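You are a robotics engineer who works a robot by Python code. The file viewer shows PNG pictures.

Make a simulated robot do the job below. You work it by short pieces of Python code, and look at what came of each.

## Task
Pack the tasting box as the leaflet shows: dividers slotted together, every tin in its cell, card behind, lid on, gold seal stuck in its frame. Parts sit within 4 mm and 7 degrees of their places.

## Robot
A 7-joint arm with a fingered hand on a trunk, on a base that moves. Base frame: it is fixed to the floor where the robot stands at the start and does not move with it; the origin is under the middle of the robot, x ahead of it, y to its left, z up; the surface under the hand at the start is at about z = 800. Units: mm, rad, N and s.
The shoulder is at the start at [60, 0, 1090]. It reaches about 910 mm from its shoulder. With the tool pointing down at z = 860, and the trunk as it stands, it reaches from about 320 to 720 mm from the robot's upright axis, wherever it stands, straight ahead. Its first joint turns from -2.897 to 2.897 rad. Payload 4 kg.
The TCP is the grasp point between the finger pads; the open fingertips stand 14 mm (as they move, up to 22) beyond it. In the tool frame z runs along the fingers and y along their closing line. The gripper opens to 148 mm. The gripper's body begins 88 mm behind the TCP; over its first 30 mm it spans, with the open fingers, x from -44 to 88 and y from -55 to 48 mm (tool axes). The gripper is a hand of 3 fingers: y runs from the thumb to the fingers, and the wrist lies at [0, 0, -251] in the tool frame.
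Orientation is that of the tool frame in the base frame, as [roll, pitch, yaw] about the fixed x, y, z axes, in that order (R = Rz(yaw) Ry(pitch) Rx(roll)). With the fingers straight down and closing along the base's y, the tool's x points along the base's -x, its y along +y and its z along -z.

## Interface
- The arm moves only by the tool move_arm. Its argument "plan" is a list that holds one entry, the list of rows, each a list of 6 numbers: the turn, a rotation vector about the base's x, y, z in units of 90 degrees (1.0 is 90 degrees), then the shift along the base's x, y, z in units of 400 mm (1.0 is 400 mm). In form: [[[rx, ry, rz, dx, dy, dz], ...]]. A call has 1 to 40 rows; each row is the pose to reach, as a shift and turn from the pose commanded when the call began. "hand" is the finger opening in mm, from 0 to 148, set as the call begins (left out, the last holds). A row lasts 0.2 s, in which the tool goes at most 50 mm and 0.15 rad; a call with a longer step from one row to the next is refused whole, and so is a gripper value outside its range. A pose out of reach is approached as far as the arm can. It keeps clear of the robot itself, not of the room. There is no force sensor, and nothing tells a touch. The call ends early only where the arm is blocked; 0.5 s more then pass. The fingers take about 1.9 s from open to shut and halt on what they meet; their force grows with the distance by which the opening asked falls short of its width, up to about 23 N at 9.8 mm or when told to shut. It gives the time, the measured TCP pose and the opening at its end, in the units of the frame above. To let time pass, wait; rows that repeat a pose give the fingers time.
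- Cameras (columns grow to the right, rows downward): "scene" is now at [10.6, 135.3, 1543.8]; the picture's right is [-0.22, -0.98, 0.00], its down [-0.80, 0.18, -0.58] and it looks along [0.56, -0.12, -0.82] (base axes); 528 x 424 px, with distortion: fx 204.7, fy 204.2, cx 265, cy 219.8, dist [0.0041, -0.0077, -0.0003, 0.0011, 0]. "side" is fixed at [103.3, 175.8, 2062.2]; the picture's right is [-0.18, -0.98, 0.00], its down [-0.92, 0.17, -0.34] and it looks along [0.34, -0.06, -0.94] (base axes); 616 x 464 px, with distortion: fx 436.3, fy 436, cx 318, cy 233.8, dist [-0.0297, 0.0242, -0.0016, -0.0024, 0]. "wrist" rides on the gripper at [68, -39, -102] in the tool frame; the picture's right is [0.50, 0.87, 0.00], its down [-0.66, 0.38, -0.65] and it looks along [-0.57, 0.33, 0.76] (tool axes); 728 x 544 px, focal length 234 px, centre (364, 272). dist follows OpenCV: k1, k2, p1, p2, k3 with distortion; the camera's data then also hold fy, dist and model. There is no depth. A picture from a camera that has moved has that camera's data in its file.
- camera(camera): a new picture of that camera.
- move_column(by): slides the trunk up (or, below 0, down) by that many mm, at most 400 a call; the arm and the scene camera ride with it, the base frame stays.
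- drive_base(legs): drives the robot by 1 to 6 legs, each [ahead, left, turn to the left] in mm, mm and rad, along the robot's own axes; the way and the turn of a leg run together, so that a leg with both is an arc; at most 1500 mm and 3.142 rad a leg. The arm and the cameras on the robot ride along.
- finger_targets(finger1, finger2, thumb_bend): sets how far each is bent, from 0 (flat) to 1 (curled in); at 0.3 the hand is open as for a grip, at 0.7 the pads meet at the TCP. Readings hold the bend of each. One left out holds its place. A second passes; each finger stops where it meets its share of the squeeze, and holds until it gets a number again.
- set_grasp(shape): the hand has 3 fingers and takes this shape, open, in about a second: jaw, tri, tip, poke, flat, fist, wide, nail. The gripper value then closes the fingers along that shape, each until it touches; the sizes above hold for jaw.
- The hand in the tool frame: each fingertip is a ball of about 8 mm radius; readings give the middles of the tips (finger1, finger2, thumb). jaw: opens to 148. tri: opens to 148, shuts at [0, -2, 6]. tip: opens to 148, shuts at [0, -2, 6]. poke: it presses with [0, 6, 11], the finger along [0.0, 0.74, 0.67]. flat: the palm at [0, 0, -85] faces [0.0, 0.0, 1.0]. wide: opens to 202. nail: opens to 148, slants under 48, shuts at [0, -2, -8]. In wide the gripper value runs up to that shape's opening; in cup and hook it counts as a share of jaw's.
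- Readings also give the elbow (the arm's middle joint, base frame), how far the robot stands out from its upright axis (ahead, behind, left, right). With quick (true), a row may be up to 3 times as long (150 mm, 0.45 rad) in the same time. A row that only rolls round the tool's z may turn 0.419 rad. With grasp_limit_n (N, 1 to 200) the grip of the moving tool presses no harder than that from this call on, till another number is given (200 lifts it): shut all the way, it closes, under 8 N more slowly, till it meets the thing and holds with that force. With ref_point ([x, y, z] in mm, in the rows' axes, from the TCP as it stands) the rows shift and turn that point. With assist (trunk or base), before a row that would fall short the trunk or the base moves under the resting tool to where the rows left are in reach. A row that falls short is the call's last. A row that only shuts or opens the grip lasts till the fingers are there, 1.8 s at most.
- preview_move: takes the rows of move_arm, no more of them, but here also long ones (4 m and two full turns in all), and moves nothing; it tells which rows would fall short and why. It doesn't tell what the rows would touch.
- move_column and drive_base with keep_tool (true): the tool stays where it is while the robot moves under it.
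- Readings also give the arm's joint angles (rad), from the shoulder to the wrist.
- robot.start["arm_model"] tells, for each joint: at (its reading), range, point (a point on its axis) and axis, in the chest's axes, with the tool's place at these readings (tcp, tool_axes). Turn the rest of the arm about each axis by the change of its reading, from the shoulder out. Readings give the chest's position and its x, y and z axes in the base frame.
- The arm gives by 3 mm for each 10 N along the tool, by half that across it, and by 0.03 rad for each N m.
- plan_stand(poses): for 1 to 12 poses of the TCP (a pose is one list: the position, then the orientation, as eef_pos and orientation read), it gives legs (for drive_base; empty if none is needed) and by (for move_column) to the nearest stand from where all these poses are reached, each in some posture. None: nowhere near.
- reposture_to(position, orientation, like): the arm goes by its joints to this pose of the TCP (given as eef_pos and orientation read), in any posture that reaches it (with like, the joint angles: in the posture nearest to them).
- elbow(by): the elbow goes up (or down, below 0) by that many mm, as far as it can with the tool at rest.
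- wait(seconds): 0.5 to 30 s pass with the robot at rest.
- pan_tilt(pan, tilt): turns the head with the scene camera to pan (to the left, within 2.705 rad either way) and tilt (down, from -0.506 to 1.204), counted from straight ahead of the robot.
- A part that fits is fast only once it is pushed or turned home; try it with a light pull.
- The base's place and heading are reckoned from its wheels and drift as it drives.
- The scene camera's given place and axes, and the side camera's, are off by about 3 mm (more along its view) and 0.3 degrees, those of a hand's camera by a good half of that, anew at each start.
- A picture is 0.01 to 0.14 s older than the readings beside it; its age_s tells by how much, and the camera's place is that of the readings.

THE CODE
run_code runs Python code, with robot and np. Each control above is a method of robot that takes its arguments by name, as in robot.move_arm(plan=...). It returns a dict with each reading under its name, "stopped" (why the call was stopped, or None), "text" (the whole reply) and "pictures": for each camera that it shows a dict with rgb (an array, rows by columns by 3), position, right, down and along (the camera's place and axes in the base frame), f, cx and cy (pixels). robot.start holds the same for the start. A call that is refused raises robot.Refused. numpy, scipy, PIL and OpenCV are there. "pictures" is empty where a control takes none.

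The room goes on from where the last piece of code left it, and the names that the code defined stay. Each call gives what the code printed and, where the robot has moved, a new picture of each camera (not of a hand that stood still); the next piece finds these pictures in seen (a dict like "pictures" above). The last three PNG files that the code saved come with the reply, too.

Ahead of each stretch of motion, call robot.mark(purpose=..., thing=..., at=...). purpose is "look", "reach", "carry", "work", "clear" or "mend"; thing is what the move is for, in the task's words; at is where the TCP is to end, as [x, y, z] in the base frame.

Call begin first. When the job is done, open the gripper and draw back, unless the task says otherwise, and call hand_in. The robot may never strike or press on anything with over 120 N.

Request:
begin()

```text
The code runs in /workdir/runs/start0.
time: 0.0
eef_pos: [347.2, -134.4, 1044.8]
orientation: [-3.141, 0.0, 3.141]
opening: 147.8
shape: jaw
bend: [0.3, 0.3, 0.3]
fingertips: [[70.9, 41.6, 5.7], [-71.6, 40.7, 6.3], [0.0, -82.4, 6.2]]
joint angles: [-0.108, -0.058, -0.529, 2.152, -0.035, 1.038, -1.972]
elbow: [72.8, -16.5, 1427.4]
trunk travel left (down, up): [-525.0, 65.0]
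robot x, y, heading: [0.5, 1.7, 0.003]
stands out: [430.0, 285.0, 323.0, 261.0]
chest position: [-0.9, -0.3, 1088.4]
chest axes: [[1.0, 0.0, 0.0], [0.0, 1.0, 0.0], [0.0, 0.0, 1.0]]
head pan, tilt: [-0.218, 0.956]
at 0 s; pictures: scene, wrist, side
```

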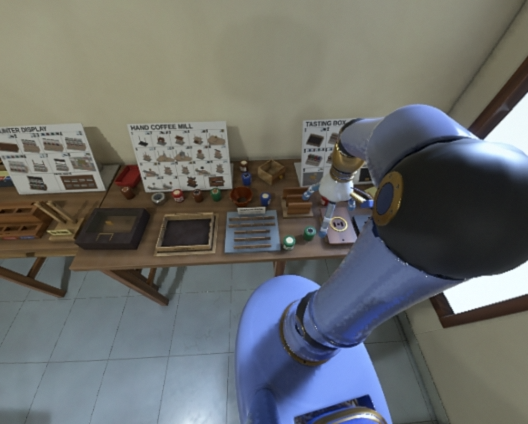

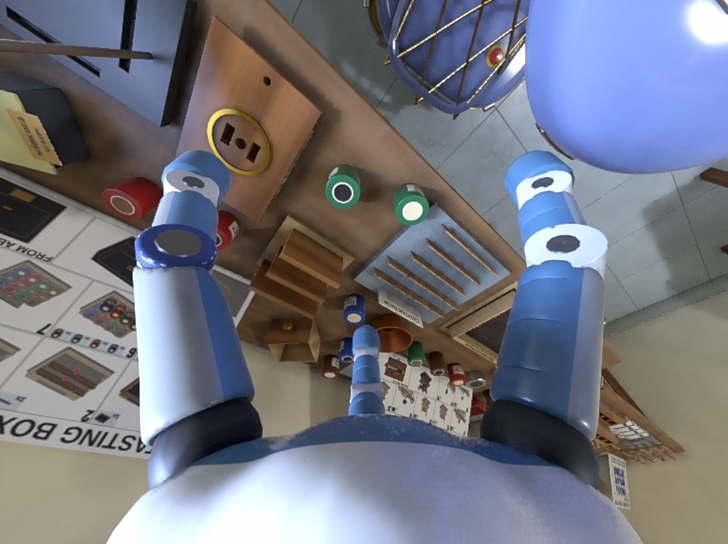

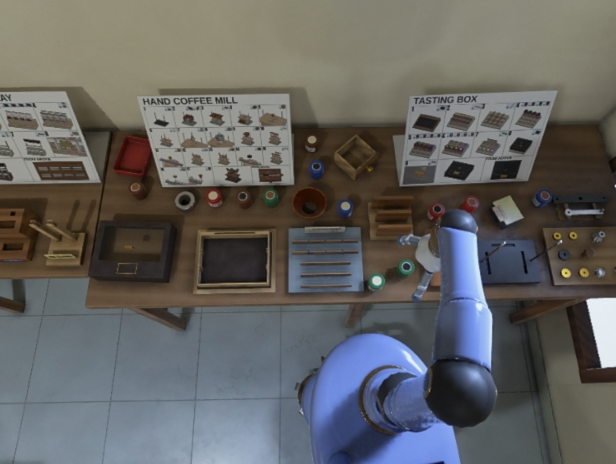

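```python
from PIL import Image
import cv2, os, json
print(robot.start.keys())
for k,v in robot.start['pictures'].items():
    print(k, {a:(b if a!='rgb' else b.shape) for a,b in v.items()})
print(robot.start['arm_model'])
def crop(p, box, s, name):
    im = Image.fromarray(p['rgb'] if isinstance(p,dict) else p).crop(box)
    im = im.resize((int(im.width*s), int(im.height*s)), Image.BICUBIC)
    im.save(name)
P0=robot.start['pictures']
crop(P0['side'], (380,80,616,310), 5, 'a.png')
crop(P0['side'], (80,120,400,310), 4.5, 'b.png')
crop(P0['wrist'], (0,0,728,544), 2, 'c.png')
```

```text
dict_keys(['stopped', 'text', 'time', 'eef_pos', 'orientation', 'opening', 'shape', 'bend', 'fingertips', 'joint angles', 'elbow', 'trunk travel left (down, up)', 'robot x, y, heading', 'stands out', 'chest position', 'chest axes', 'head pan, tilt', 'pictures', 'arm_model'])
scene {'position': array([  10.6,  135.3, 1543.8]), 'right': array([-0.2169, -0.9762,  0.    ]), 'down': array([-0.7978,  0.1772, -0.5762]), 'along': array([ 0.5625, -0.125 , -0.8173]), 'f': 204.7, 'cx': 265.0, 'cy': 219.8, 'fy': 204.2, 'dist': array([ 0.0041, -0.0077, -0.0003,  0.0011,  0.    ]), 'model': 'radial', 'age_s': 0.023, 'rgb': (424, 528, 3)}
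wrist {'position': array([ 278.1, -173.3, 1147.5]), 'right': array([-4.982e-01,  8.670e-01, -3.000e-04]), 'down': array([0.6557, 0.3769, 0.6542]), 'along': array([ 0.5673,  0.3257, -0.7563]), 'f': 233.5, 'cx': 364.0, 'cy': 272.0, 'age_s': 0.041, 'rgb': (544, 728, 3)}
side {'position': array([ 103.3,  175.8, 2062.2]), 'right': array([-0.1809, -0.9835,  0.    ]), 'down': array([-0.9239,  0.1699, -0.3428]), 'along': array([ 0.3372, -0.062 , -0.9394]), 'f': 436.3, 'cx': 318.0, 'cy': 233.8, 'fy': 436.0, 'dist': array([-0.0297,  0.0242, -0.0016, -0.0024,  0.    ]), 'model': 'radial', 'age_s': 0.103, 'rgb': (464, 616, 3)}
{'at': [-0.10891, -0.05794, -0.52918, 2.15269, -0.03403, 1.03917, -1.97309], 'range': [[-2.86234, 2.86234], [-1.46608, 2.05949], [-2.56563, 2.56563], [0.03491, 2.56563], [-2.86234, 2.86234], [-2.00713, 2.00713], [-3.00197, 3.00197]], 'point': [[60.0, 0.0, -161.7], [60.0, 0.0, 0.2], [54.2, -0.7, 101.0], [73.9, -17.1, 338.1], [172.5, -60.4, 317.1], [347.0, -134.6, 205.6], [346.9, -134.6, 135.6]], 'axis': [[0.0, 0.0, -1.0], [-0.1087, 0.9941, 0.0], [-0.0576, -0.0063, 0.9983], [0.4072, 0.9129, 0.0293], [0.7932, -0.3375, -0.5069], [0.3915, 0.9202, -0.0001], [0.0, -0.0001, -1.0]], 'slides': [False, False, False, False, False, False, False], 'tcp': [346.9, -134.6, -45.1], 'tool_axes': [[-1.0, 0.0, 0.0], [0.0, 1.0, -0.0001], [0.0, -0.0001, -1.0]]}
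at 0 s; pictures: a.png, b.png, c.png
```

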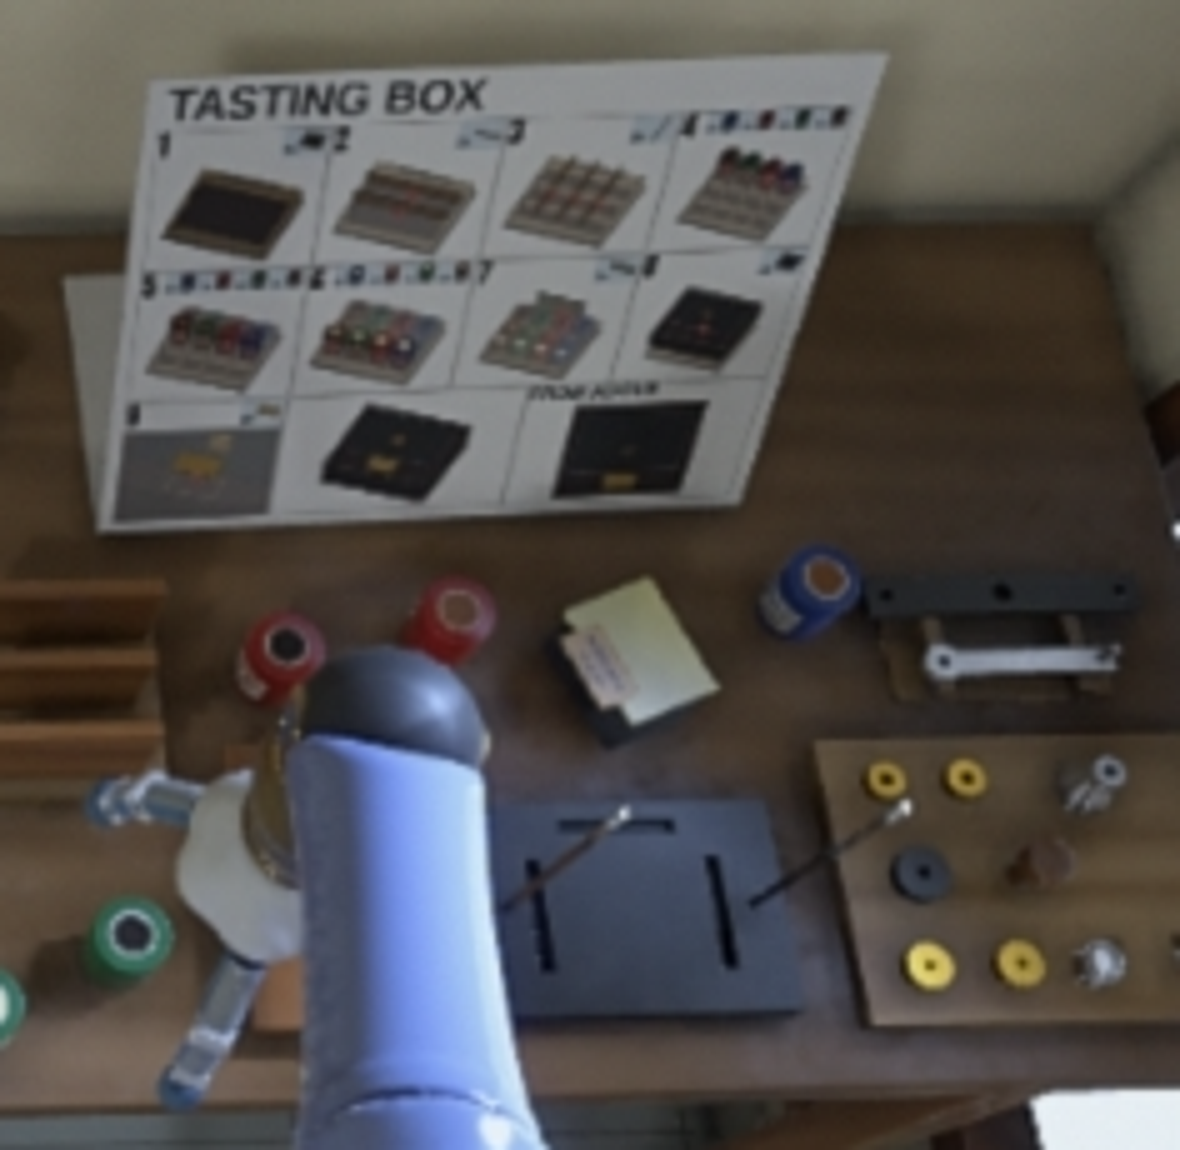

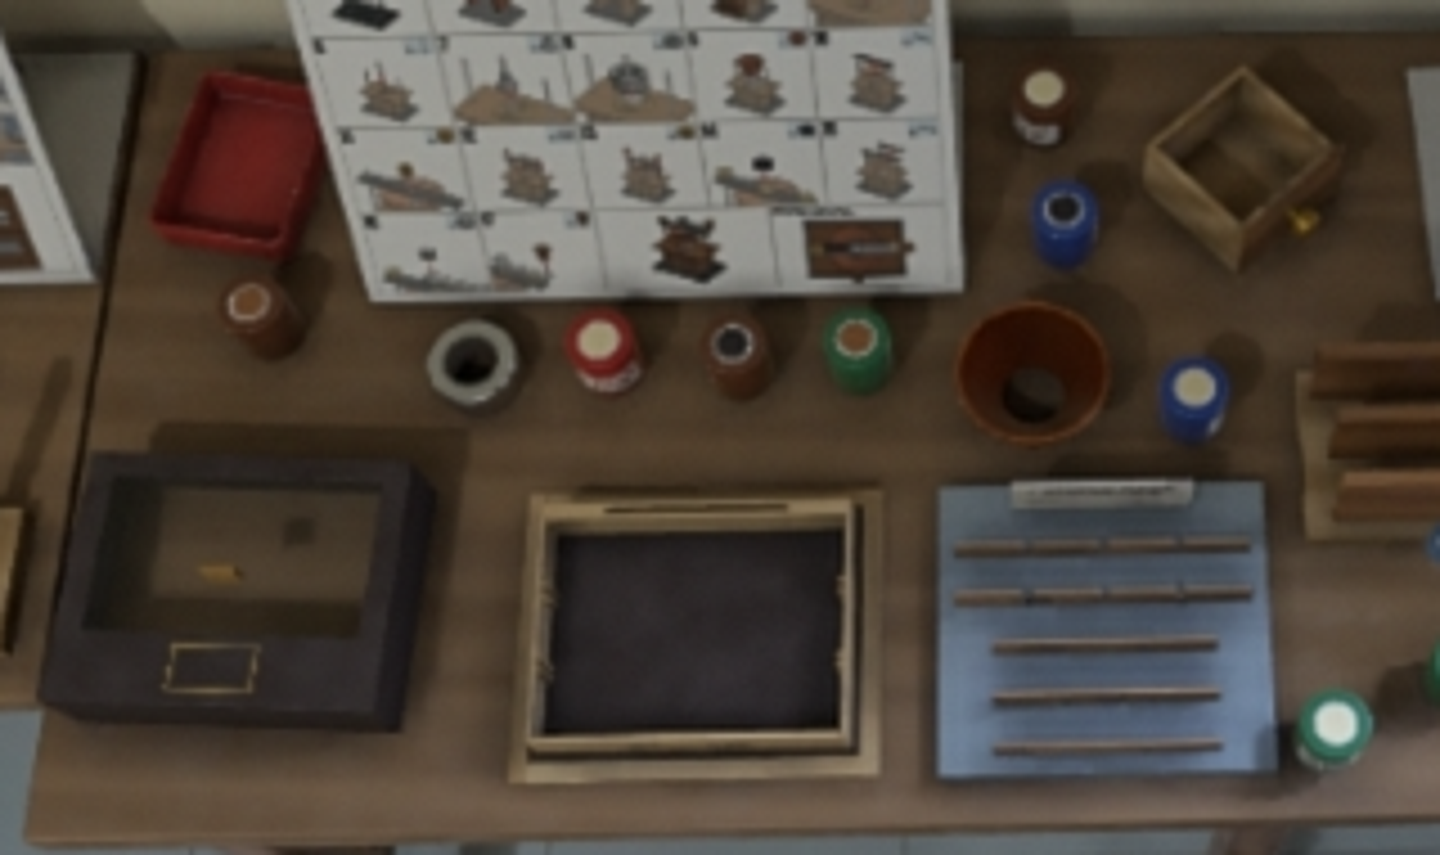

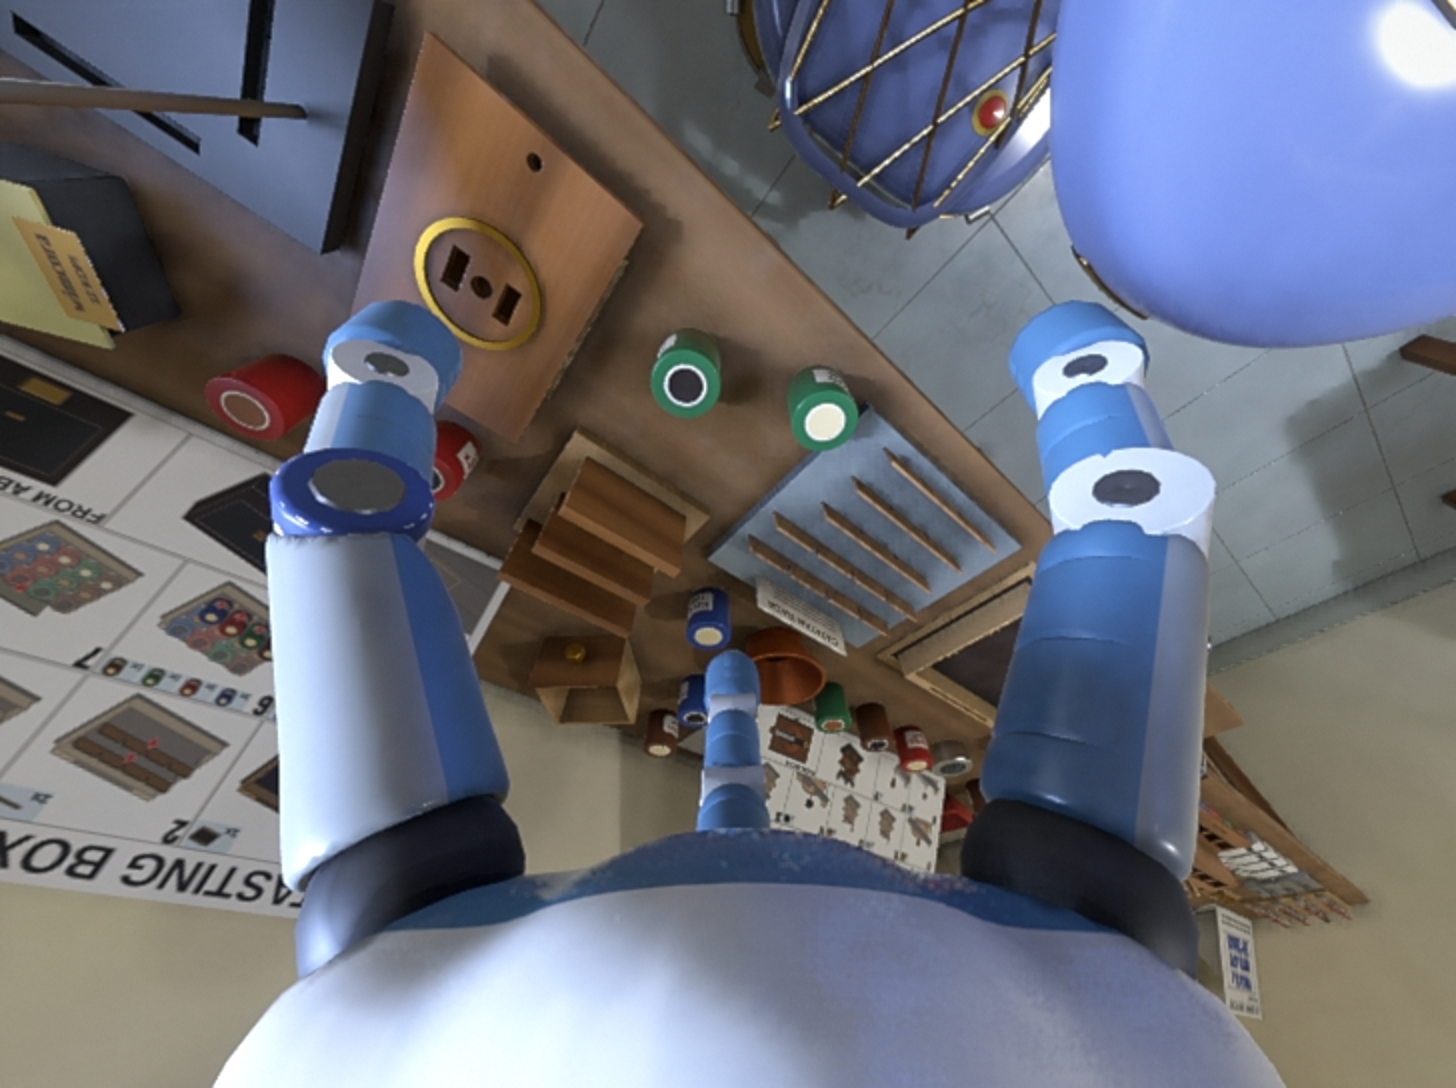

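```python
from scipy.spatial.transform import Rotation as Rot
from PIL import ImageDraw
def Kd(p):
    K=np.array([[p['f'],0,p['cx']],[0,p.get('fy',p['f']),p['cy']],[0,0,1.]])
    return K, np.array(p.get('dist',np.zeros(5)),float)
def Rc(p):
    return np.array([p['right'],p['down'],p['along']],float)
def proj(p,X):
    X=np.atleast_2d(np.array(X,float))
    c=(X-p['position'])@Rc(p).T
    K,d=Kd(p)
    z=np.where(c[:,2]>1e-3,c[:,2],np.nan)
    x=c[:,0]/z;y=c[:,1]/z
    r2=x*x+y*y
    k=1+d[0]*r2+d[1]*r2**2+d[4]*r2**3
    xd=x*k+2*d[2]*x*y+d[3]*(r2+2*x*x)
    yd=y*k+d[2]*(r2+2*y*y)+2*d[3]*x*y
    return np.stack([K[0,0]*xd+K[0,2],K[1,1]*yd+K[1,2]],1)
def ray(p,uv):
    uv=np.atleast_2d(np.array(uv,float))
    K,d=Kd(p)
    n=cv2.undistortPoints(uv.reshape(-1,1,2),K,d).reshape(-1,2)
    v=np.c_[n,np.ones(len(n))]@Rc(p)
    return v/np.linalg.norm(v,axis=1,keepdims=True)
def onz(p,uv,z):
    v=ray(p,uv); t=(z-p['position'][2])/v[:,2]
    return p['position']+v*t[:,None]
def tri(obs):
    A=np.zeros((3,3));b=np.zeros(3)
    for p,uv in obs:
        v=ray(p,uv)[0];M=np.eye(3)-np.outer(v,v)
        A+=M;b+=M@p['position']
    X=np.linalg.solve(A,b)
    return X,[np.round(proj(p,X)[0]-np.array(uv),1) for p,uv in obs]
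def plane_img(p,O,U,V,w,h,res):
    # pixel (c,r) -> O + U*c*res + V*r*res
    c,r=np.meshgrid(np.arange(int(w/res)),np.arange(int(h/res)))
    X=np.array(O,float)+c.reshape(-1,1)*res*np.array(U,float)+r.reshape(-1,1)*res*np.array(V,float)
    uv=np.nan_to_num(proj(p,X),nan=-100).reshape(c.shape+(2,)).astype(np.float32)
    return cv2.remap(p['rgb'],uv[...,0],uv[...,1],cv2.INTER_CUBIC)
s=P0['side']
e=onz(s,[(87,306),(360,302),(600,297),(112,131),(598,125)],800)
print(e)
d=e[0]-e[2];print(np.degrees(np.arctan2(d[1],d[0]))-90)
img=plane_img(s,[1000,1000,800],[0,-1,0],[-1,0,0],1700,800,1.1)
Image.fromarray(img).save('a.png')
w=P0['wrist']
crop(w,(0,160,260,470),4,'b.png')
Image.open('b.png').rotate(180).save('b.png')
crop(P0['scene'],(60,110,400,290),4.5,'c.png')
```

```text
[[ 456.78618456  794.96601496  800.        ]
 [ 325.56631128   10.19605376  800.        ]
 [ 208.37324358 -693.10366955  800.        ]
 [1045.68964423  709.75770775  800.        ]
 [ 771.98891196 -925.04940519  800.        ]]
-9.477356375879268
at 0 s; pictures: a.png, b.png, c.png
```

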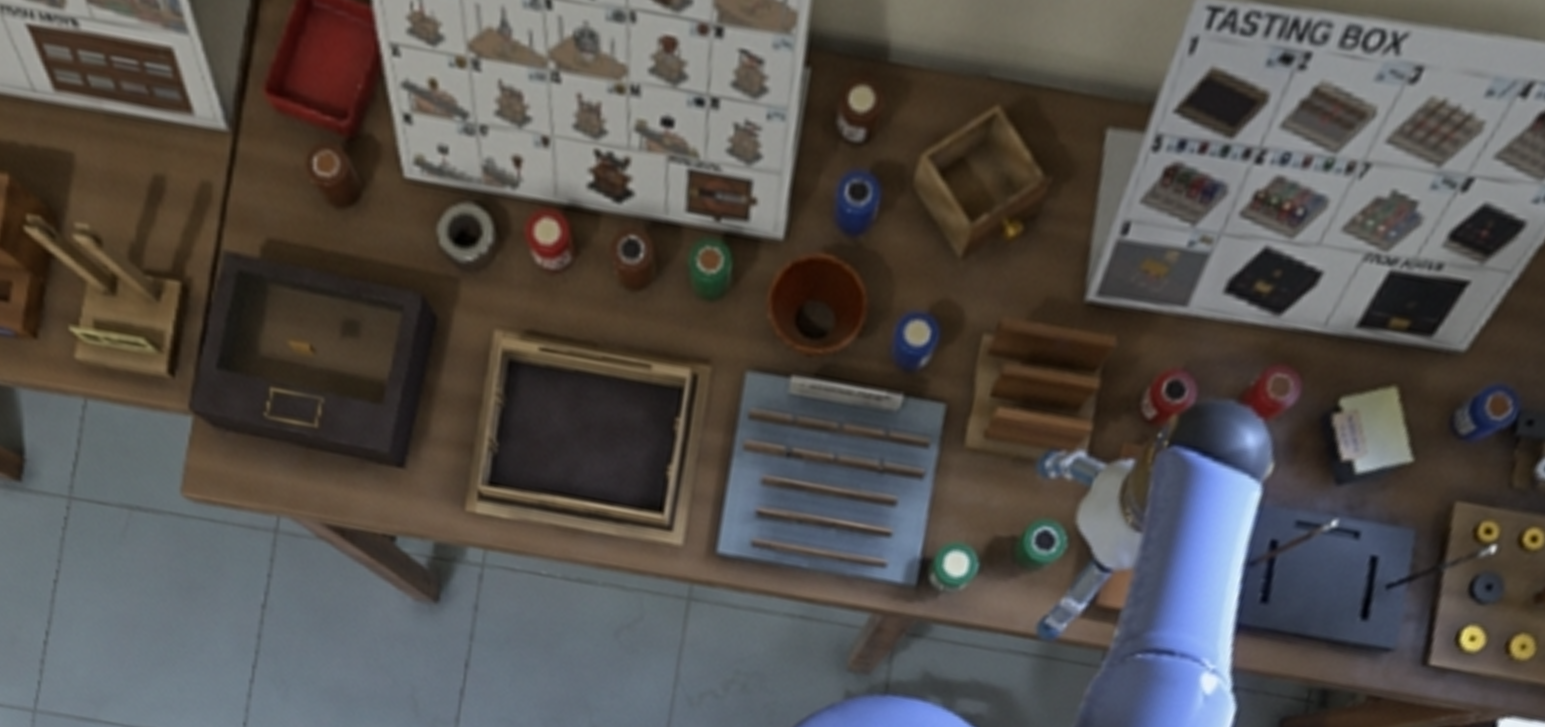

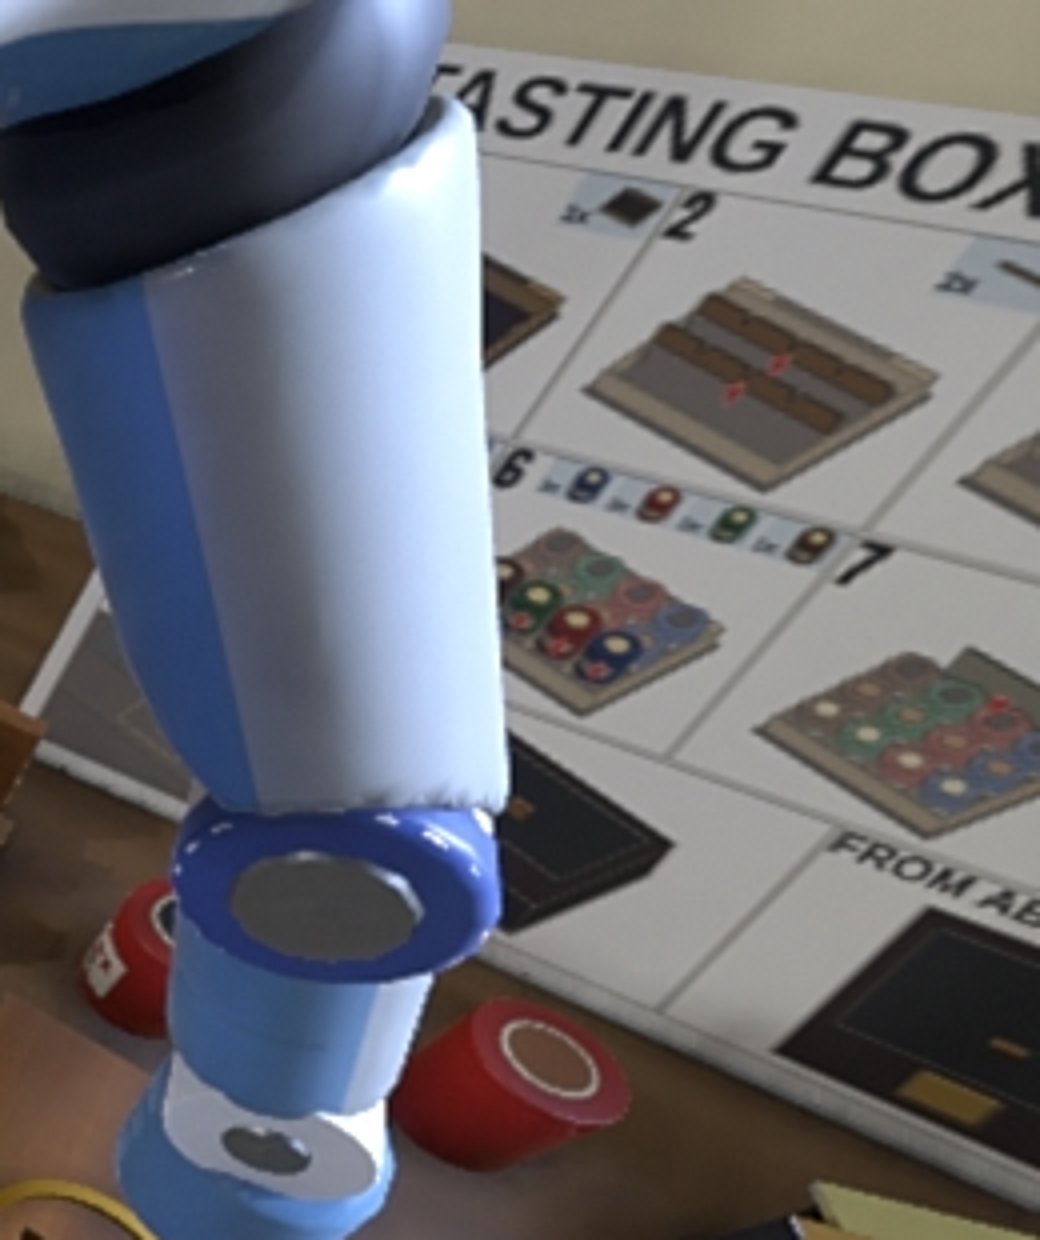

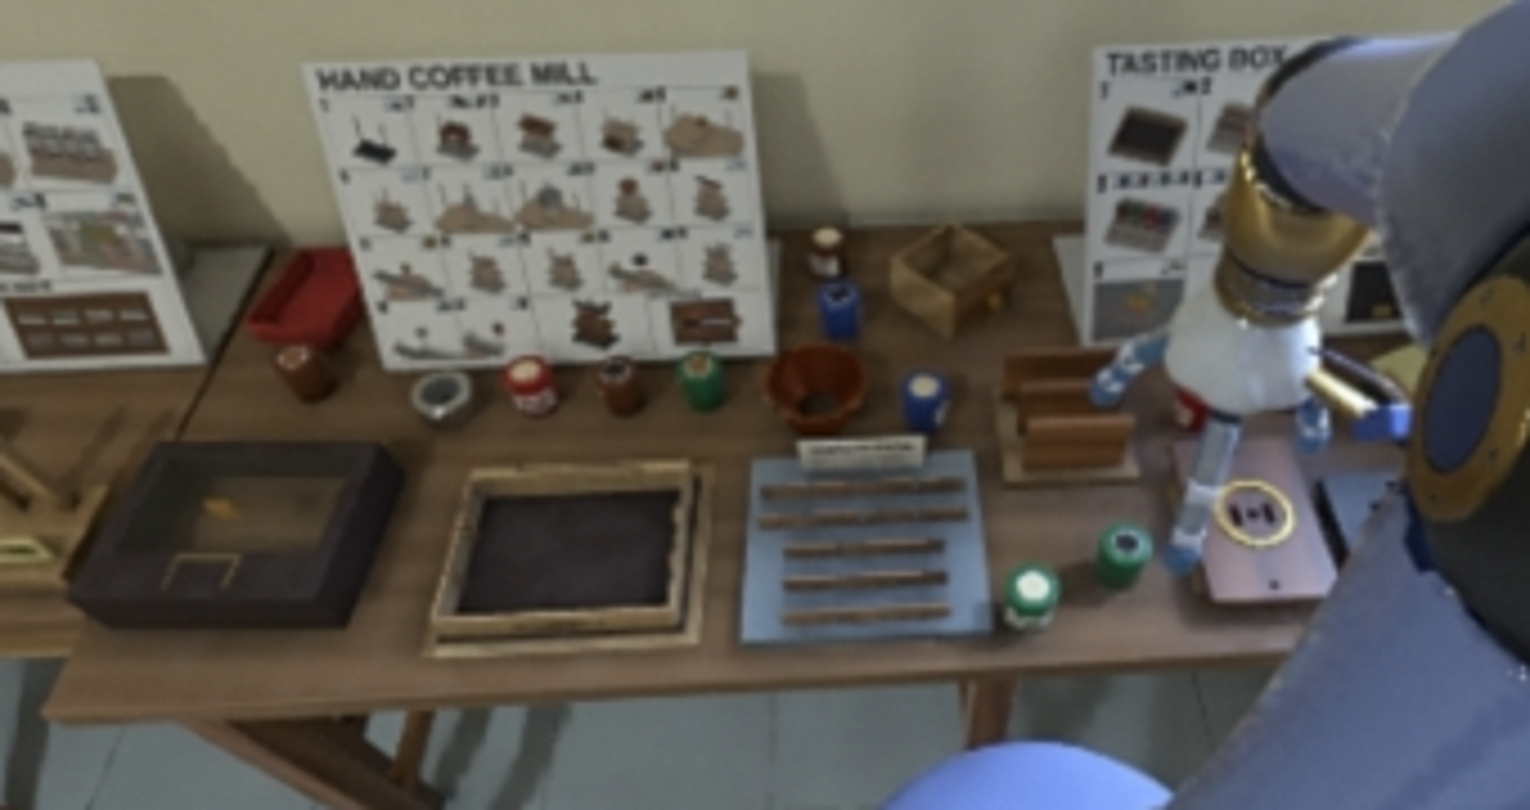

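```python
s=P0['side'];sc=P0['scene'];w=P0['wrist']
def sb(x,y): return (80+(x+.5)/4.5-.5,120+(y+.5)/4.5-.5)
def sa(x,y): return (380+(x+.5)/5-.5,80+(y+.5)/5-.5)
def cc(x,y): return (60+(x+.5)/4.5-.5,110+(y+.5)/4.5-.5)
def wc(x,y): return ((x+.5)/2-.5,(y+.5)/2-.5)
th=np.radians(-9.5)
A_=np.array([np.cos(th),np.sin(th),0]);L_=np.array([-np.sin(th),np.cos(th),0])
def T(X): X=np.array(X); return np.round(np.stack([X@A_,X@L_,X[...,2]],-1),1)
obs={
'green/white':[(s,sb(1334,722)),(sc,cc(1033,582)),(w,wc(824,423))],
'green/black':[(s,sa(133,932)),(sc,cc(1127,541)),(w,wc(685,384))],
'blue/white':[(s,sb(1194,387)),(sc,cc(926,386)),(w,wc(708,635))],
'red/brown':[(s,sa(458,608)),(w,wc(244,409))],
'brown/white':[(s,sb(1044,88)),(sc,cc(827,238)),(w,wc(659,749))],
'green/brown':[(s,sb(857,336)),(sc,cc(701,363)),(w,wc(832,724))],
'red/white':[(s,sb(599,341)),(sc,cc(528,370)),(w,wc(918,766))],
'rackFL':[(s,sb(938,775)),(sc,cc(742,641)),(w,wc(1018,545))],
'rackBR':[(s,sb(1263,482)),(sc,cc(973,451)),(w,wc(709,553))],
}
for k,o in obs.items():
    X,r=tri(o);print(k,np.round(X,1),T(X),r)
# leaflet corners
crop(s,(270,290,500,464),5,'a.png')
src=np.float32([sa(151,80),sa(888,54),sa(742,503),sa(99,531)])
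M=cv2.getPerspectiveTransform(np.float32([[0,0],[1400,0],[1400,1050],[0,1050]]),src)
Image.fromarray(cv2.warpPerspective(s['rgb'],M,(1400,1050),flags=cv2.INTER_CUBIC|cv2.WARP_INVERSE_MAP)).save('b.png')
crop(w,(340,250,540,380),7,'c.png')
Image.open('c.png').rotate(180).save('c.png')
```

```text
green/white [372.8 -42.4 852.5] [374.7  19.8 852.5] [array([ 0.1, -1.2]), array([0.4, 1. ]), array([0.8, 1.1])]
green/black [ 396.6 -136.8  851.2] [413.7 -69.5 851.2] [array([-0.1, -0.7]), array([0.6, 0.7]), array([0.7, 1.4])]
blue/white [615.2  -1.9 851.5] [607.1  99.7 851.5] [array([ 0.2, -0.9]), array([0.2, 0.6]), array([0.7, 0.4])]
red/brown [ 555.8 -383.8  853.9] [ 611.6 -286.8  853.9] [array([0.5, 0. ]), array([1.4, 0.7])]
brown/white [863.1  57.3 850.9] [841.8 199.  850.9] [array([-0.2, -0.8]), array([0.5, 0.3]), array([0.9, 0. ])]
green/brown [693.1 215.8 853.1] [648.  327.2 853.1] [array([ 0.1, -1. ]), array([0.2, 0.7]), array([0.4, 0.6])]
red/white [719.2 387.3 856.6] [645.4 500.7 856.6] [array([ 0.3, -1. ]), array([0. , 0.5]), array([0.5, 0.2])]
rackFL [393.4 211.7 812. ] [353.1 273.8 812. ] [array([-0.2, -0.9]), array([0.4, 0.7]), array([0.5, 0.4])]
rackBR [553.3 -37.9 810.7] [552.   54.  810.7] [array([-0.4, -0.4]), array([0.5, 0.9]), array([-0.3,  1.5])]
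at 0 s; pictures: a.png, b.png, c.png
```

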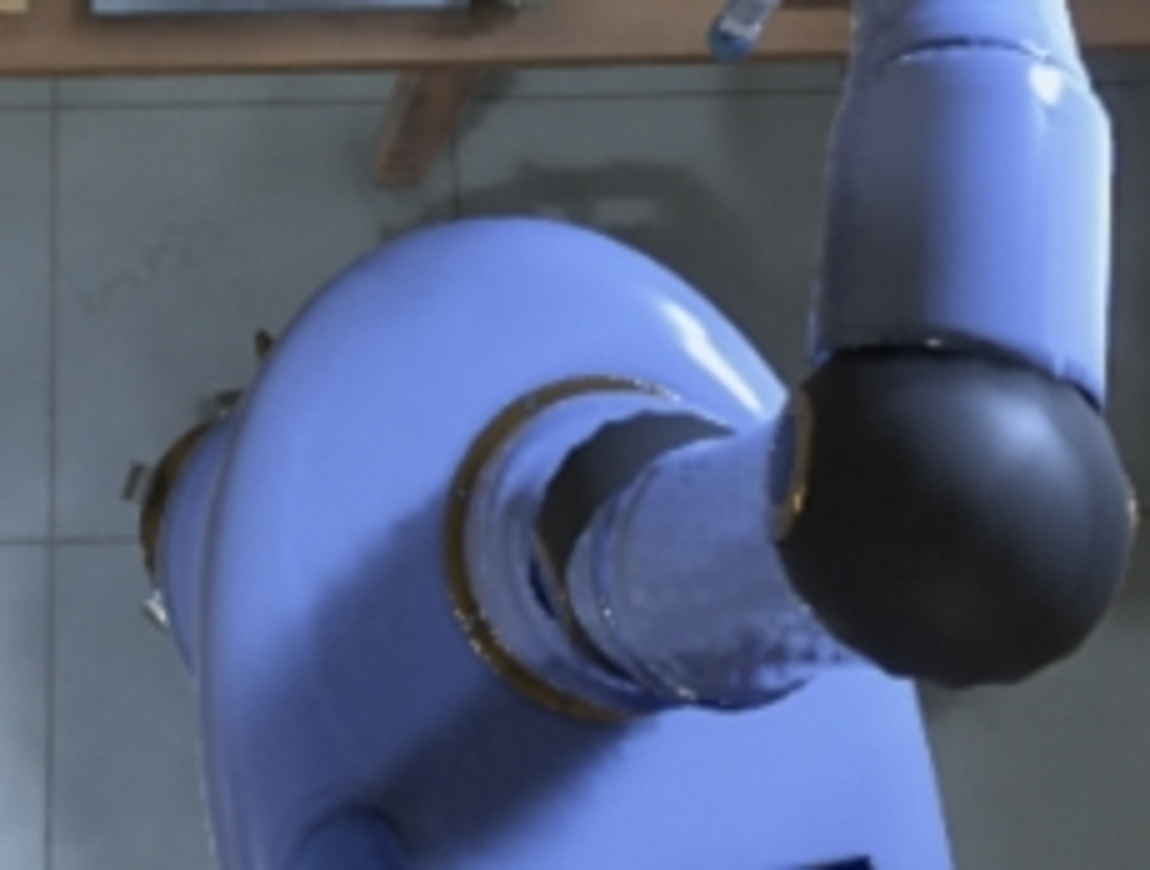

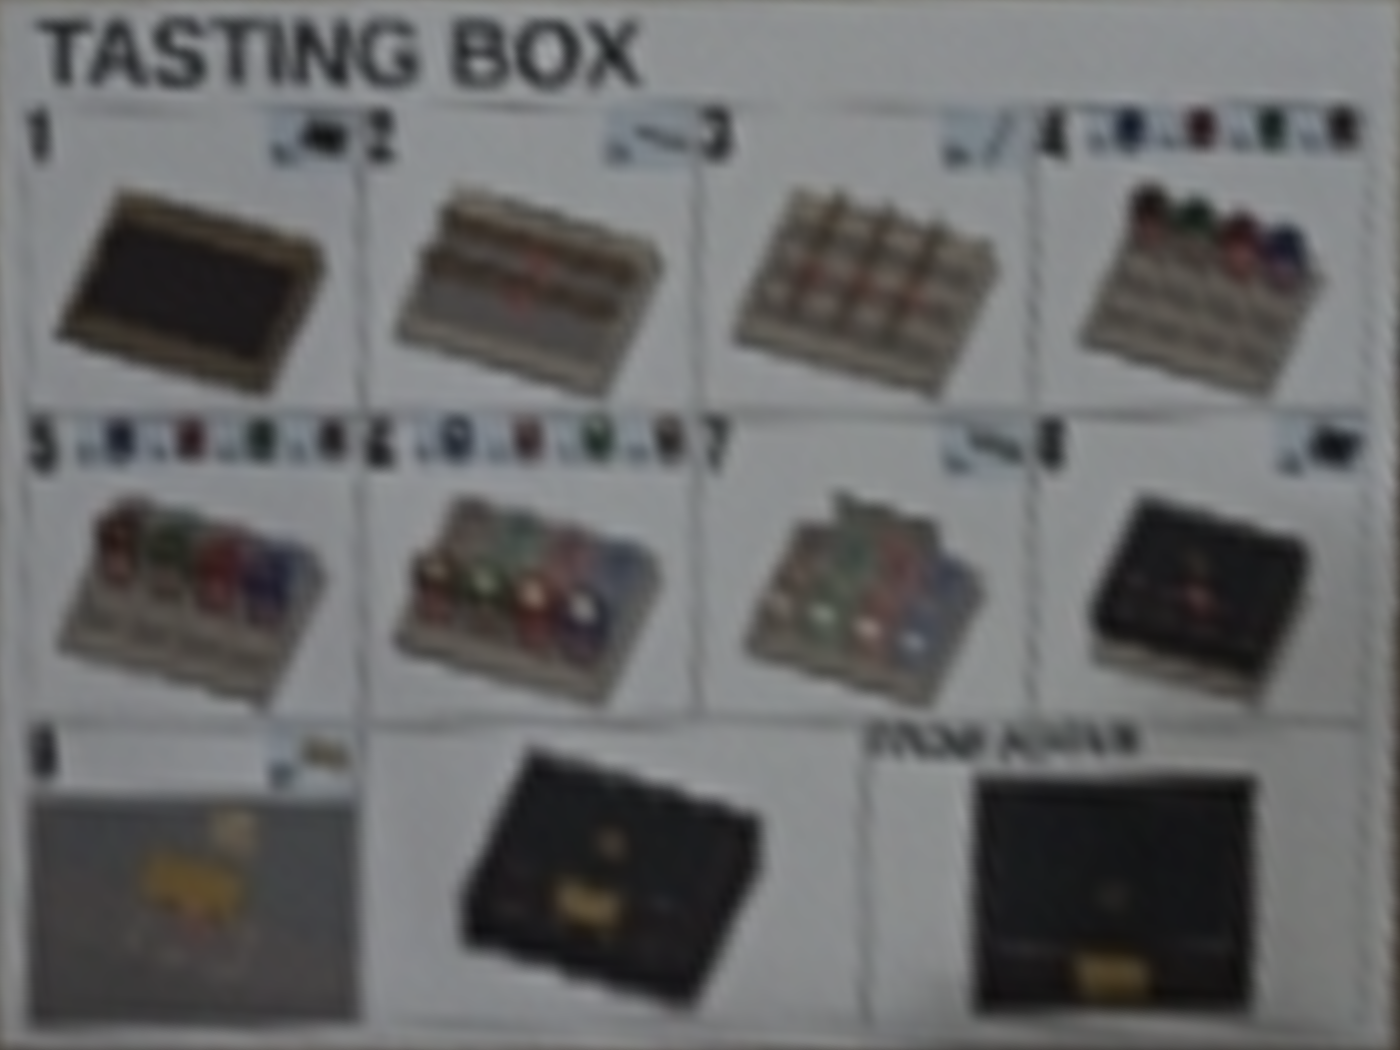

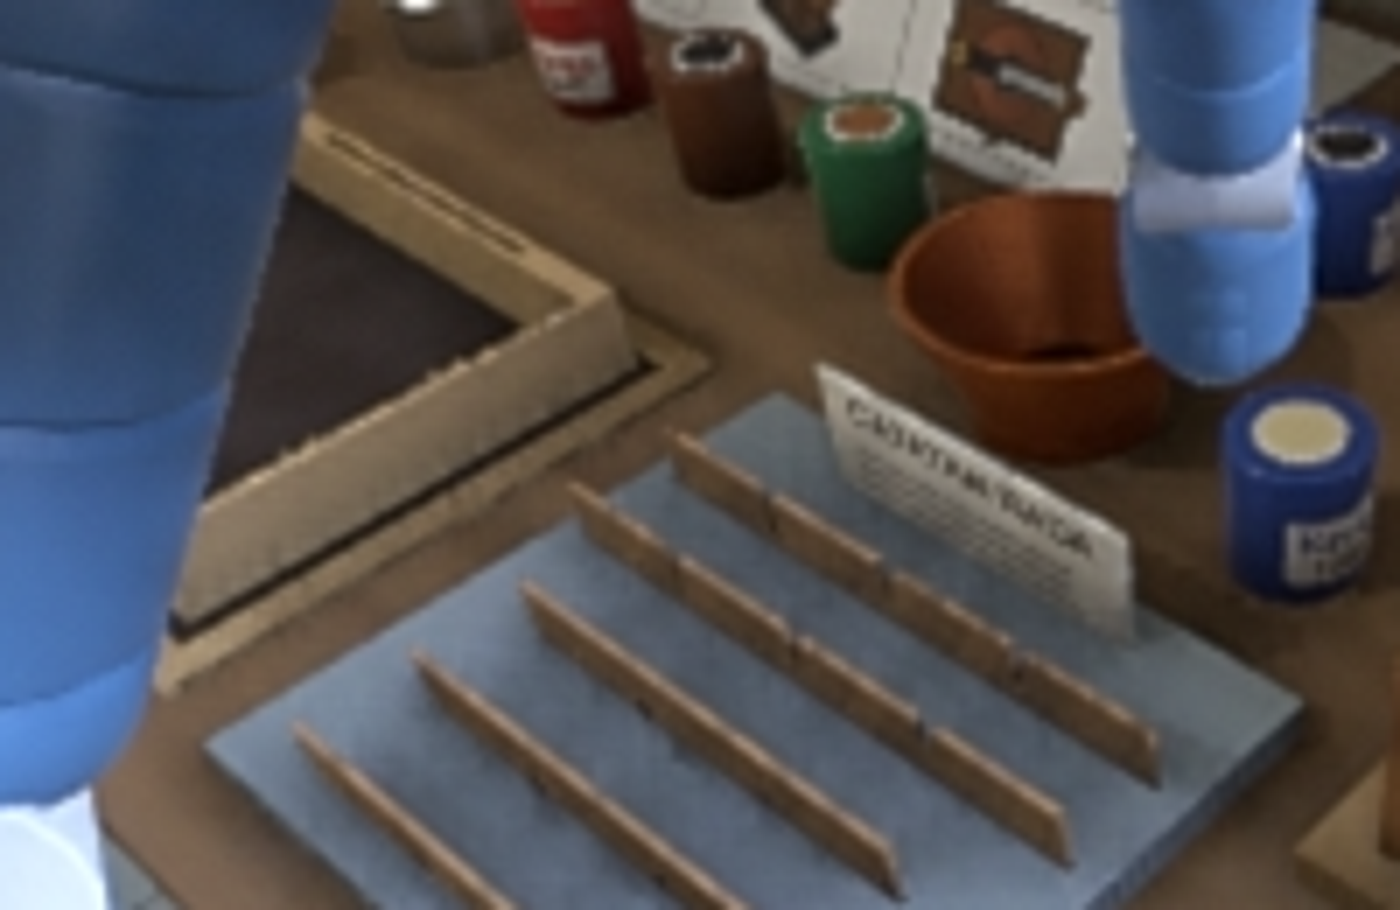

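```python
def wr(x,y): return (340+(1400-x-.5)/7-.5,250+(910-y-.5)/7-.5)
obs={
'L1 left':[(s,sb(955,547)),(w,wr(672,430))],
'L1 right':[(s,sb(1250,541)),(w,wr(1157,733))],
'L2 left':[(s,sb(955,595)),(w,wr(573,483))],
'L2 right':[(s,sb(1252,591)),(w,wr(1062,808))],
'S1 left':[(s,sb(993,645)),(w,wr(524,582))],
'S1 right':[(s,sb(1218,640)),(w,wr(893,848))],
'S2 left':[(s,sb(994,695)),(w,wr(416,650))],
'S3 left':[(s,sb(995,748)),(w,wr(297,725))],
'card TL':[(s,sb(1012,482)),(w,wr(820,367))],
'card TR':[(s,sb(1192,480)),(w,wr(1128,535))],
'box BR top':[(s,sb(853,497)),(w,wr(612,290)),(sc,cc(692,461))],
'plate BR':[(s,sb(881,489)),(w,wr(710,360)),(sc,cc(713,465))],
'slot R':[(s,sb(790,507)),(w,wr(522,248))],
'slot L':[(s,sb(606,510)),(w,wr(328,138))],
}
for k,o in obs.items():
    X,r=tri(o);print(k,np.round(X,1),T(X),r)
print('box top corners',T(onz(s,[sb(543,501),sb(853,497),sb(851,744),sb(527,750)],835)))
print('torso front',[T(onz(s,[(374,333)],z)) for z in (700,800,900)])
print('legs',T(onz(s,[(350,326),(186,330),(512,322),(24,312)],0)))
tins0={'brown/brown':sb(245,299),'red/white':sb(599,341),'brown/black':sb(732,342),'green/brown':sb(857,336),'brown/white':sb(1044,88),'blue/black':sb(1063,208),'blue/white':sb(1194,387),'green/white':sb(1334,722),'green/black':sa(133,932),'red/black':sa(288,644),'red/brown':sa(458,608),'blue/brown':sa(826,576)}
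for k,v in tins0.items(): print(k,T(onz(s,[v],852)))
print('knob',T(onz(s,[sb(215,572)],880)),'seal',T(onz(s,[sa(600,665)],860)))
```

```text
L1 left [538.3 174.4 833.6] [502.2 260.9 833.6] [array([ 0.2, -1. ]), array([ 1.1, -0.9])]
L1 right [506.2 -18.8 834.9] [502.4  65.  834.9] [array([ 0.3, -0.9]), array([ 1.3, -0.9])]
L2 left [504.2 180.2 835.6] [467.5 260.9 835.6] [array([ 0.1, -0.8]), array([ 0.9, -0.7])]
L2 right [472.  -12.5 836.7] [467.5  65.6 836.7] [array([ 0.3, -1.1]), array([ 1.5, -1.2])]
S1 left [466.3 161.5 835.3] [433.2 236.2 835.3] [array([ 0.1, -0.9]), array([ 1. , -0.9])]
S1 right [443.4  16.6 834.5] [434.6  89.6 834.5] [array([ 0.1, -0.9]), array([ 1.2, -1.1])]
S2 left [432.9 166.7 835.4] [399.5 235.8 835.4] [array([ 0. , -0.8]), array([ 1. , -0.9])]
S3 left [398.7 172.  835.4] [364.8 235.4 835.4] [array([-0. , -0.9]), array([ 1.1, -1. ])]
card TL [565.7 131.2 856.9] [536.3 222.8 856.9] [array([ 0.1, -0.2]), array([ 0.2, -0.2])]
card TR [546.9  13.6 856.7] [537.2 103.7 856.7] [array([ 0.3, -0.6]), array([ 0.9, -0.6])]
box BR top [582.  236.3 839.8] [535.  329.1 839.8] [array([ 0. , -0.6]), array([0.4, 0. ]), array([0.1, 0.3])]
plate BR [597.7 219.2 808.1] [553.4 314.8 808.1] [array([-0.3, -0.8]), array([ 0.7, -0.1]), array([0.5, 0.3])]
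slot R [582.3 277.9 840.8] [528.4 370.2 840.8] [array([ 0.1, -0.7]), array([ 0.7, -0.5])]
slot L [603.  398.9 838. ] [528.9 493.  838. ] [array([ 0.1, -0.6]), array([ 0.5, -0.4])]
box top corners [[535.4 536.4 835. ]
 [535.  329.7 835. ]
 [366.4 327.2 835. ]
 [365.6 533.9 835. ]]
torso front [array([[241.8,  15.1, 700. ]]), array([[229.4,  28. , 800. ]]), array([[217. ,  40.9, 900. ]])]
legs [[ 363.1   35.7    0. ]
 [ 356.4  801.6    0. ]
 [ 366.1 -731.8    0. ]
 [ 450.6 1578.1    0. ]]
brown/brown [[680.  747.3 852. ]]
red/white [[644.4 502.4 852. ]]
brown/black [[642.2 412.2 852. ]]
green/brown [[645.3 327.6 852. ]]
brown/white [[838.1 198.5 852. ]]
blue/black [[741.2 186.4 852. ]]
blue/white [[604.  100.4 852. ]]
green/white [[371.5  20.2 852. ]]
green/black [[411.5 -69.4 852. ]]
red/black [[ 590.4 -179.   852. ]]
red/brown [[ 612.6 -286.1  852. ]]
blue/brown [[ 630.5 -518.   852. ]]
knob [[473.3 728.9 880. ]] seal [[ 570.2 -363.9  860. ]]
at 0 s; pictures: none, as the robot has not moved
```

```python
Z_=np.array([0,0,1.])
class G: pass
g=G()
g.p=np.array(robot.start['eef_pos'],float)
g.R=Rot.from_euler('xyz',[np.pi,0,np.pi])
g.last=robot.start
g.W=np.eye(3); g.W[:,0]=A_; g.W[:,1]=L_   # table -> base
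g.O=np.zeros(3)
def B(a,l=None,z=None):
    v=np.array(a,float) if l is None else np.array([a,l,z],float)
    return v@g.W.T+g.O
def T(X): return np.round((np.array(X,float)-g.O)@g.W,1)
def RT(psi=0):
    # tool down, tool y along table 'away' turned by psi degrees
    M=np.array([[0,1,0],[1,0,0],[0,0,-1.]])
    return Rot.from_matrix(g.W@Rot.from_euler('z',psi,degrees=True).as_matrix()@M)
def make_path(wps,v=40,wmax=0.13,blend=25,acc=14,vend=None):
    # wps: list of (pos,Rot); dense path with rounded corners, eased in and out
    P=[g.p]+[np.array(x[0],float) for x in wps]; Rs=[g.R]+[x[1] for x in wps]
    rv=[np.zeros(3)]
    dp=[];dq=[];cost=[0]
    for i in range(len(P)-1):
        d=(Rs[i+1]*Rs[i].inv()).as_rotvec()
        L=max(np.linalg.norm(P[i+1]-P[i]),np.linalg.norm(d)*v/wmax,1e-3)
        cost.append(cost[-1]+L)
    cost=np.array(cost); S=cost[-1]
    n=max(int(S*2),8); ss=np.linspace(0,S,n)
    pos=np.stack([np.interp(ss,cost,[p[k] for p in P]) for k in range(3)],1)
    from scipy.spatial.transform import Slerp
    q=Slerp(cost,Rot.concatenate(Rs))(np.clip(ss,0,S)).as_quat()
    for i in range(1,n):
        if q[i]@q[i-1]<0:q[i]*=-1
    if len(P)>2 and blend>0:
        h=blend/(S/(n-1)); pos2=pos.copy();q2=q.copy()
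        for i in range(n):
            k=int(min(h,i,n-1-i)); pos2[i]=pos[i-k:i+k+1].mean(0); q2[i]=q[i-k:i+k+1].mean(0)
        pos,q=pos2,q2
    # speed profile
    ae=acc if vend is None else vend
    vv=np.minimum(v,np.minimum(np.sqrt(2*acc*np.maximum(ss,0.3)),np.sqrt(2*ae*np.maximum(S-ss,0.3))))
    t=np.r_[0,np.cumsum(np.diff(ss)/(0.5*(vv[1:]+vv[:-1])))]
    N=max(1,int(np.ceil(t[-1])))
    idx=np.interp(np.linspace(0,t[-1],N+1)[1:],t,np.arange(n))
    out=[]
    for x in idx:
        i=min(int(x),n-2);f=x-i
        out.append((pos[i]*(1-f)+pos[i+1]*f,Rot.from_quat(q[i]*(1-f)+q[i+1]*f)))
    out[-1]=(P[-1],Rs[-1])
    return out
def rows_of(path):
    return [list(map(float,np.r_[(R*g.R.inv()).as_rotvec()/(np.pi/2),(p-g.p)/400])) for p,R in path]
def Rm(r=None):
    r=r or g.last
    return Rot.from_euler('xyz',r['orientation'])
def status(r=None):
    r=r or g.last
    e=np.array(r['eef_pos'])-g.p
    print('t',r['time'],'T',T(r['eef_pos']),'err',np.round(e@g.W,1),'rot err deg',np.round(np.degrees((Rm(r)*g.R.inv()).as_rotvec())@g.W,2),'open',r['opening'],'stop',r['stopped'])
    print('  tips',r['fingertips'],'q',r['joint angles'],'chest',r['chest position'])
def run(path,hand=None,**kw):
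    rows=rows_of(path)
    if hand is not None: kw['hand']=hand
    r=robot.move_arm(plan=[rows],**kw)
    g.p,g.R=np.array(path[-1][0],float),path[-1][1]; g.last=r
    status(r)
    if r['stopped']: print(r['text'])
    return r
def go(wps,hand=None,v=40,blend=25,acc=14,vend=None,wmax=0.13,pre=0,post=0,**kw):
    path=[(g.p,g.R)]*pre+make_path(wps,v=v,blend=blend,acc=acc,vend=vend,wmax=wmax)
    path+= [path[-1]]*post
    return run(path,hand,**kw)
def grip(hand,**kw): return run([(g.p,g.R)],hand,**kw)
def prev(wps):
    r=robot.preview_move(plan=[rows_of(make_path(wps))]); print(r['text']); return r
def mark(p,t,at): robot.mark(purpose=p,thing=t,at=[float(x) for x in at])
shots={}
def shot(name,cam='wrist'):
    r=robot.camera(camera=cam); p=r['pictures'][cam]; p['read']=g.last; shots[name]=p; return p
shots['w0']=P0['wrist']; shots['w0']['read']=robot.start
tg=B(470.5,163,905)
prev([(tg,RT(0))])
mark('reach','long divider',tg)
r=go([(B(440,90,985),RT(38)),(tg,RT(0))],hand=32,blend=60)
print(r['text']); print(r['pictures'].keys())
p=shot('w1')
crop(p,(0,0,728,544),2,'a.png')
```

```text
every row is in reach
fingertips at the last pose, as now bent (base frame): [[543.0, 146.0, 899.0], [519.0, 6.0, 899.0], [410.0, 96.0, 899.0]]
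t 3.6 T [470.3 162.7 903.2] err [-0.2 -0.3 -1.8] rot err deg [-0.17 -0.03 -0.17] open 33.2 stop None
  tips [[19.7, 12.3, 5.9], [-21.3, 11.3, 6.8], [-0.9, -25.7, 6.1]] q [-0.504, 0.531, -0.393, 1.897, 0.278, 0.768, 0.127] chest [-0.8, -0.2, 1088.4]
time: 3.6
eef_pos: [490.7, 82.8, 903.2]
orientation: [3.141, 0.003, 1.402]
opening: 33.2
shape: jaw
bend: [0.62, 0.62, 0.61]
fingertips: [[19.7, 12.3, 5.9], [-21.3, 11.3, 6.8], [-0.9, -25.7, 6.1]]
joint angles: [-0.504, 0.531, -0.393, 1.897, 0.278, 0.768, 0.127]
elbow: [242.5, 85.4, 1361.9]
joints allow a turn about the tool's z of: [3.491, -4.189]
trunk travel left (down, up): [-525.0, 65.0]
robot x, y, heading: [0.5, 1.7, 0.003]
stands out: [541.0, 285.0, 323.0, 261.0]
chest position: [-0.8, -0.2, 1088.4]
chest axes: [[1.0, 0.0, -0.0001], [0.0, 1.0, -0.0001], [0.0001, 0.0001, 1.0]]
head pan, tilt: [-0.218, 0.956]
dict_keys([])
at 4 s; pictures: scene, wrist, side, a.png
```

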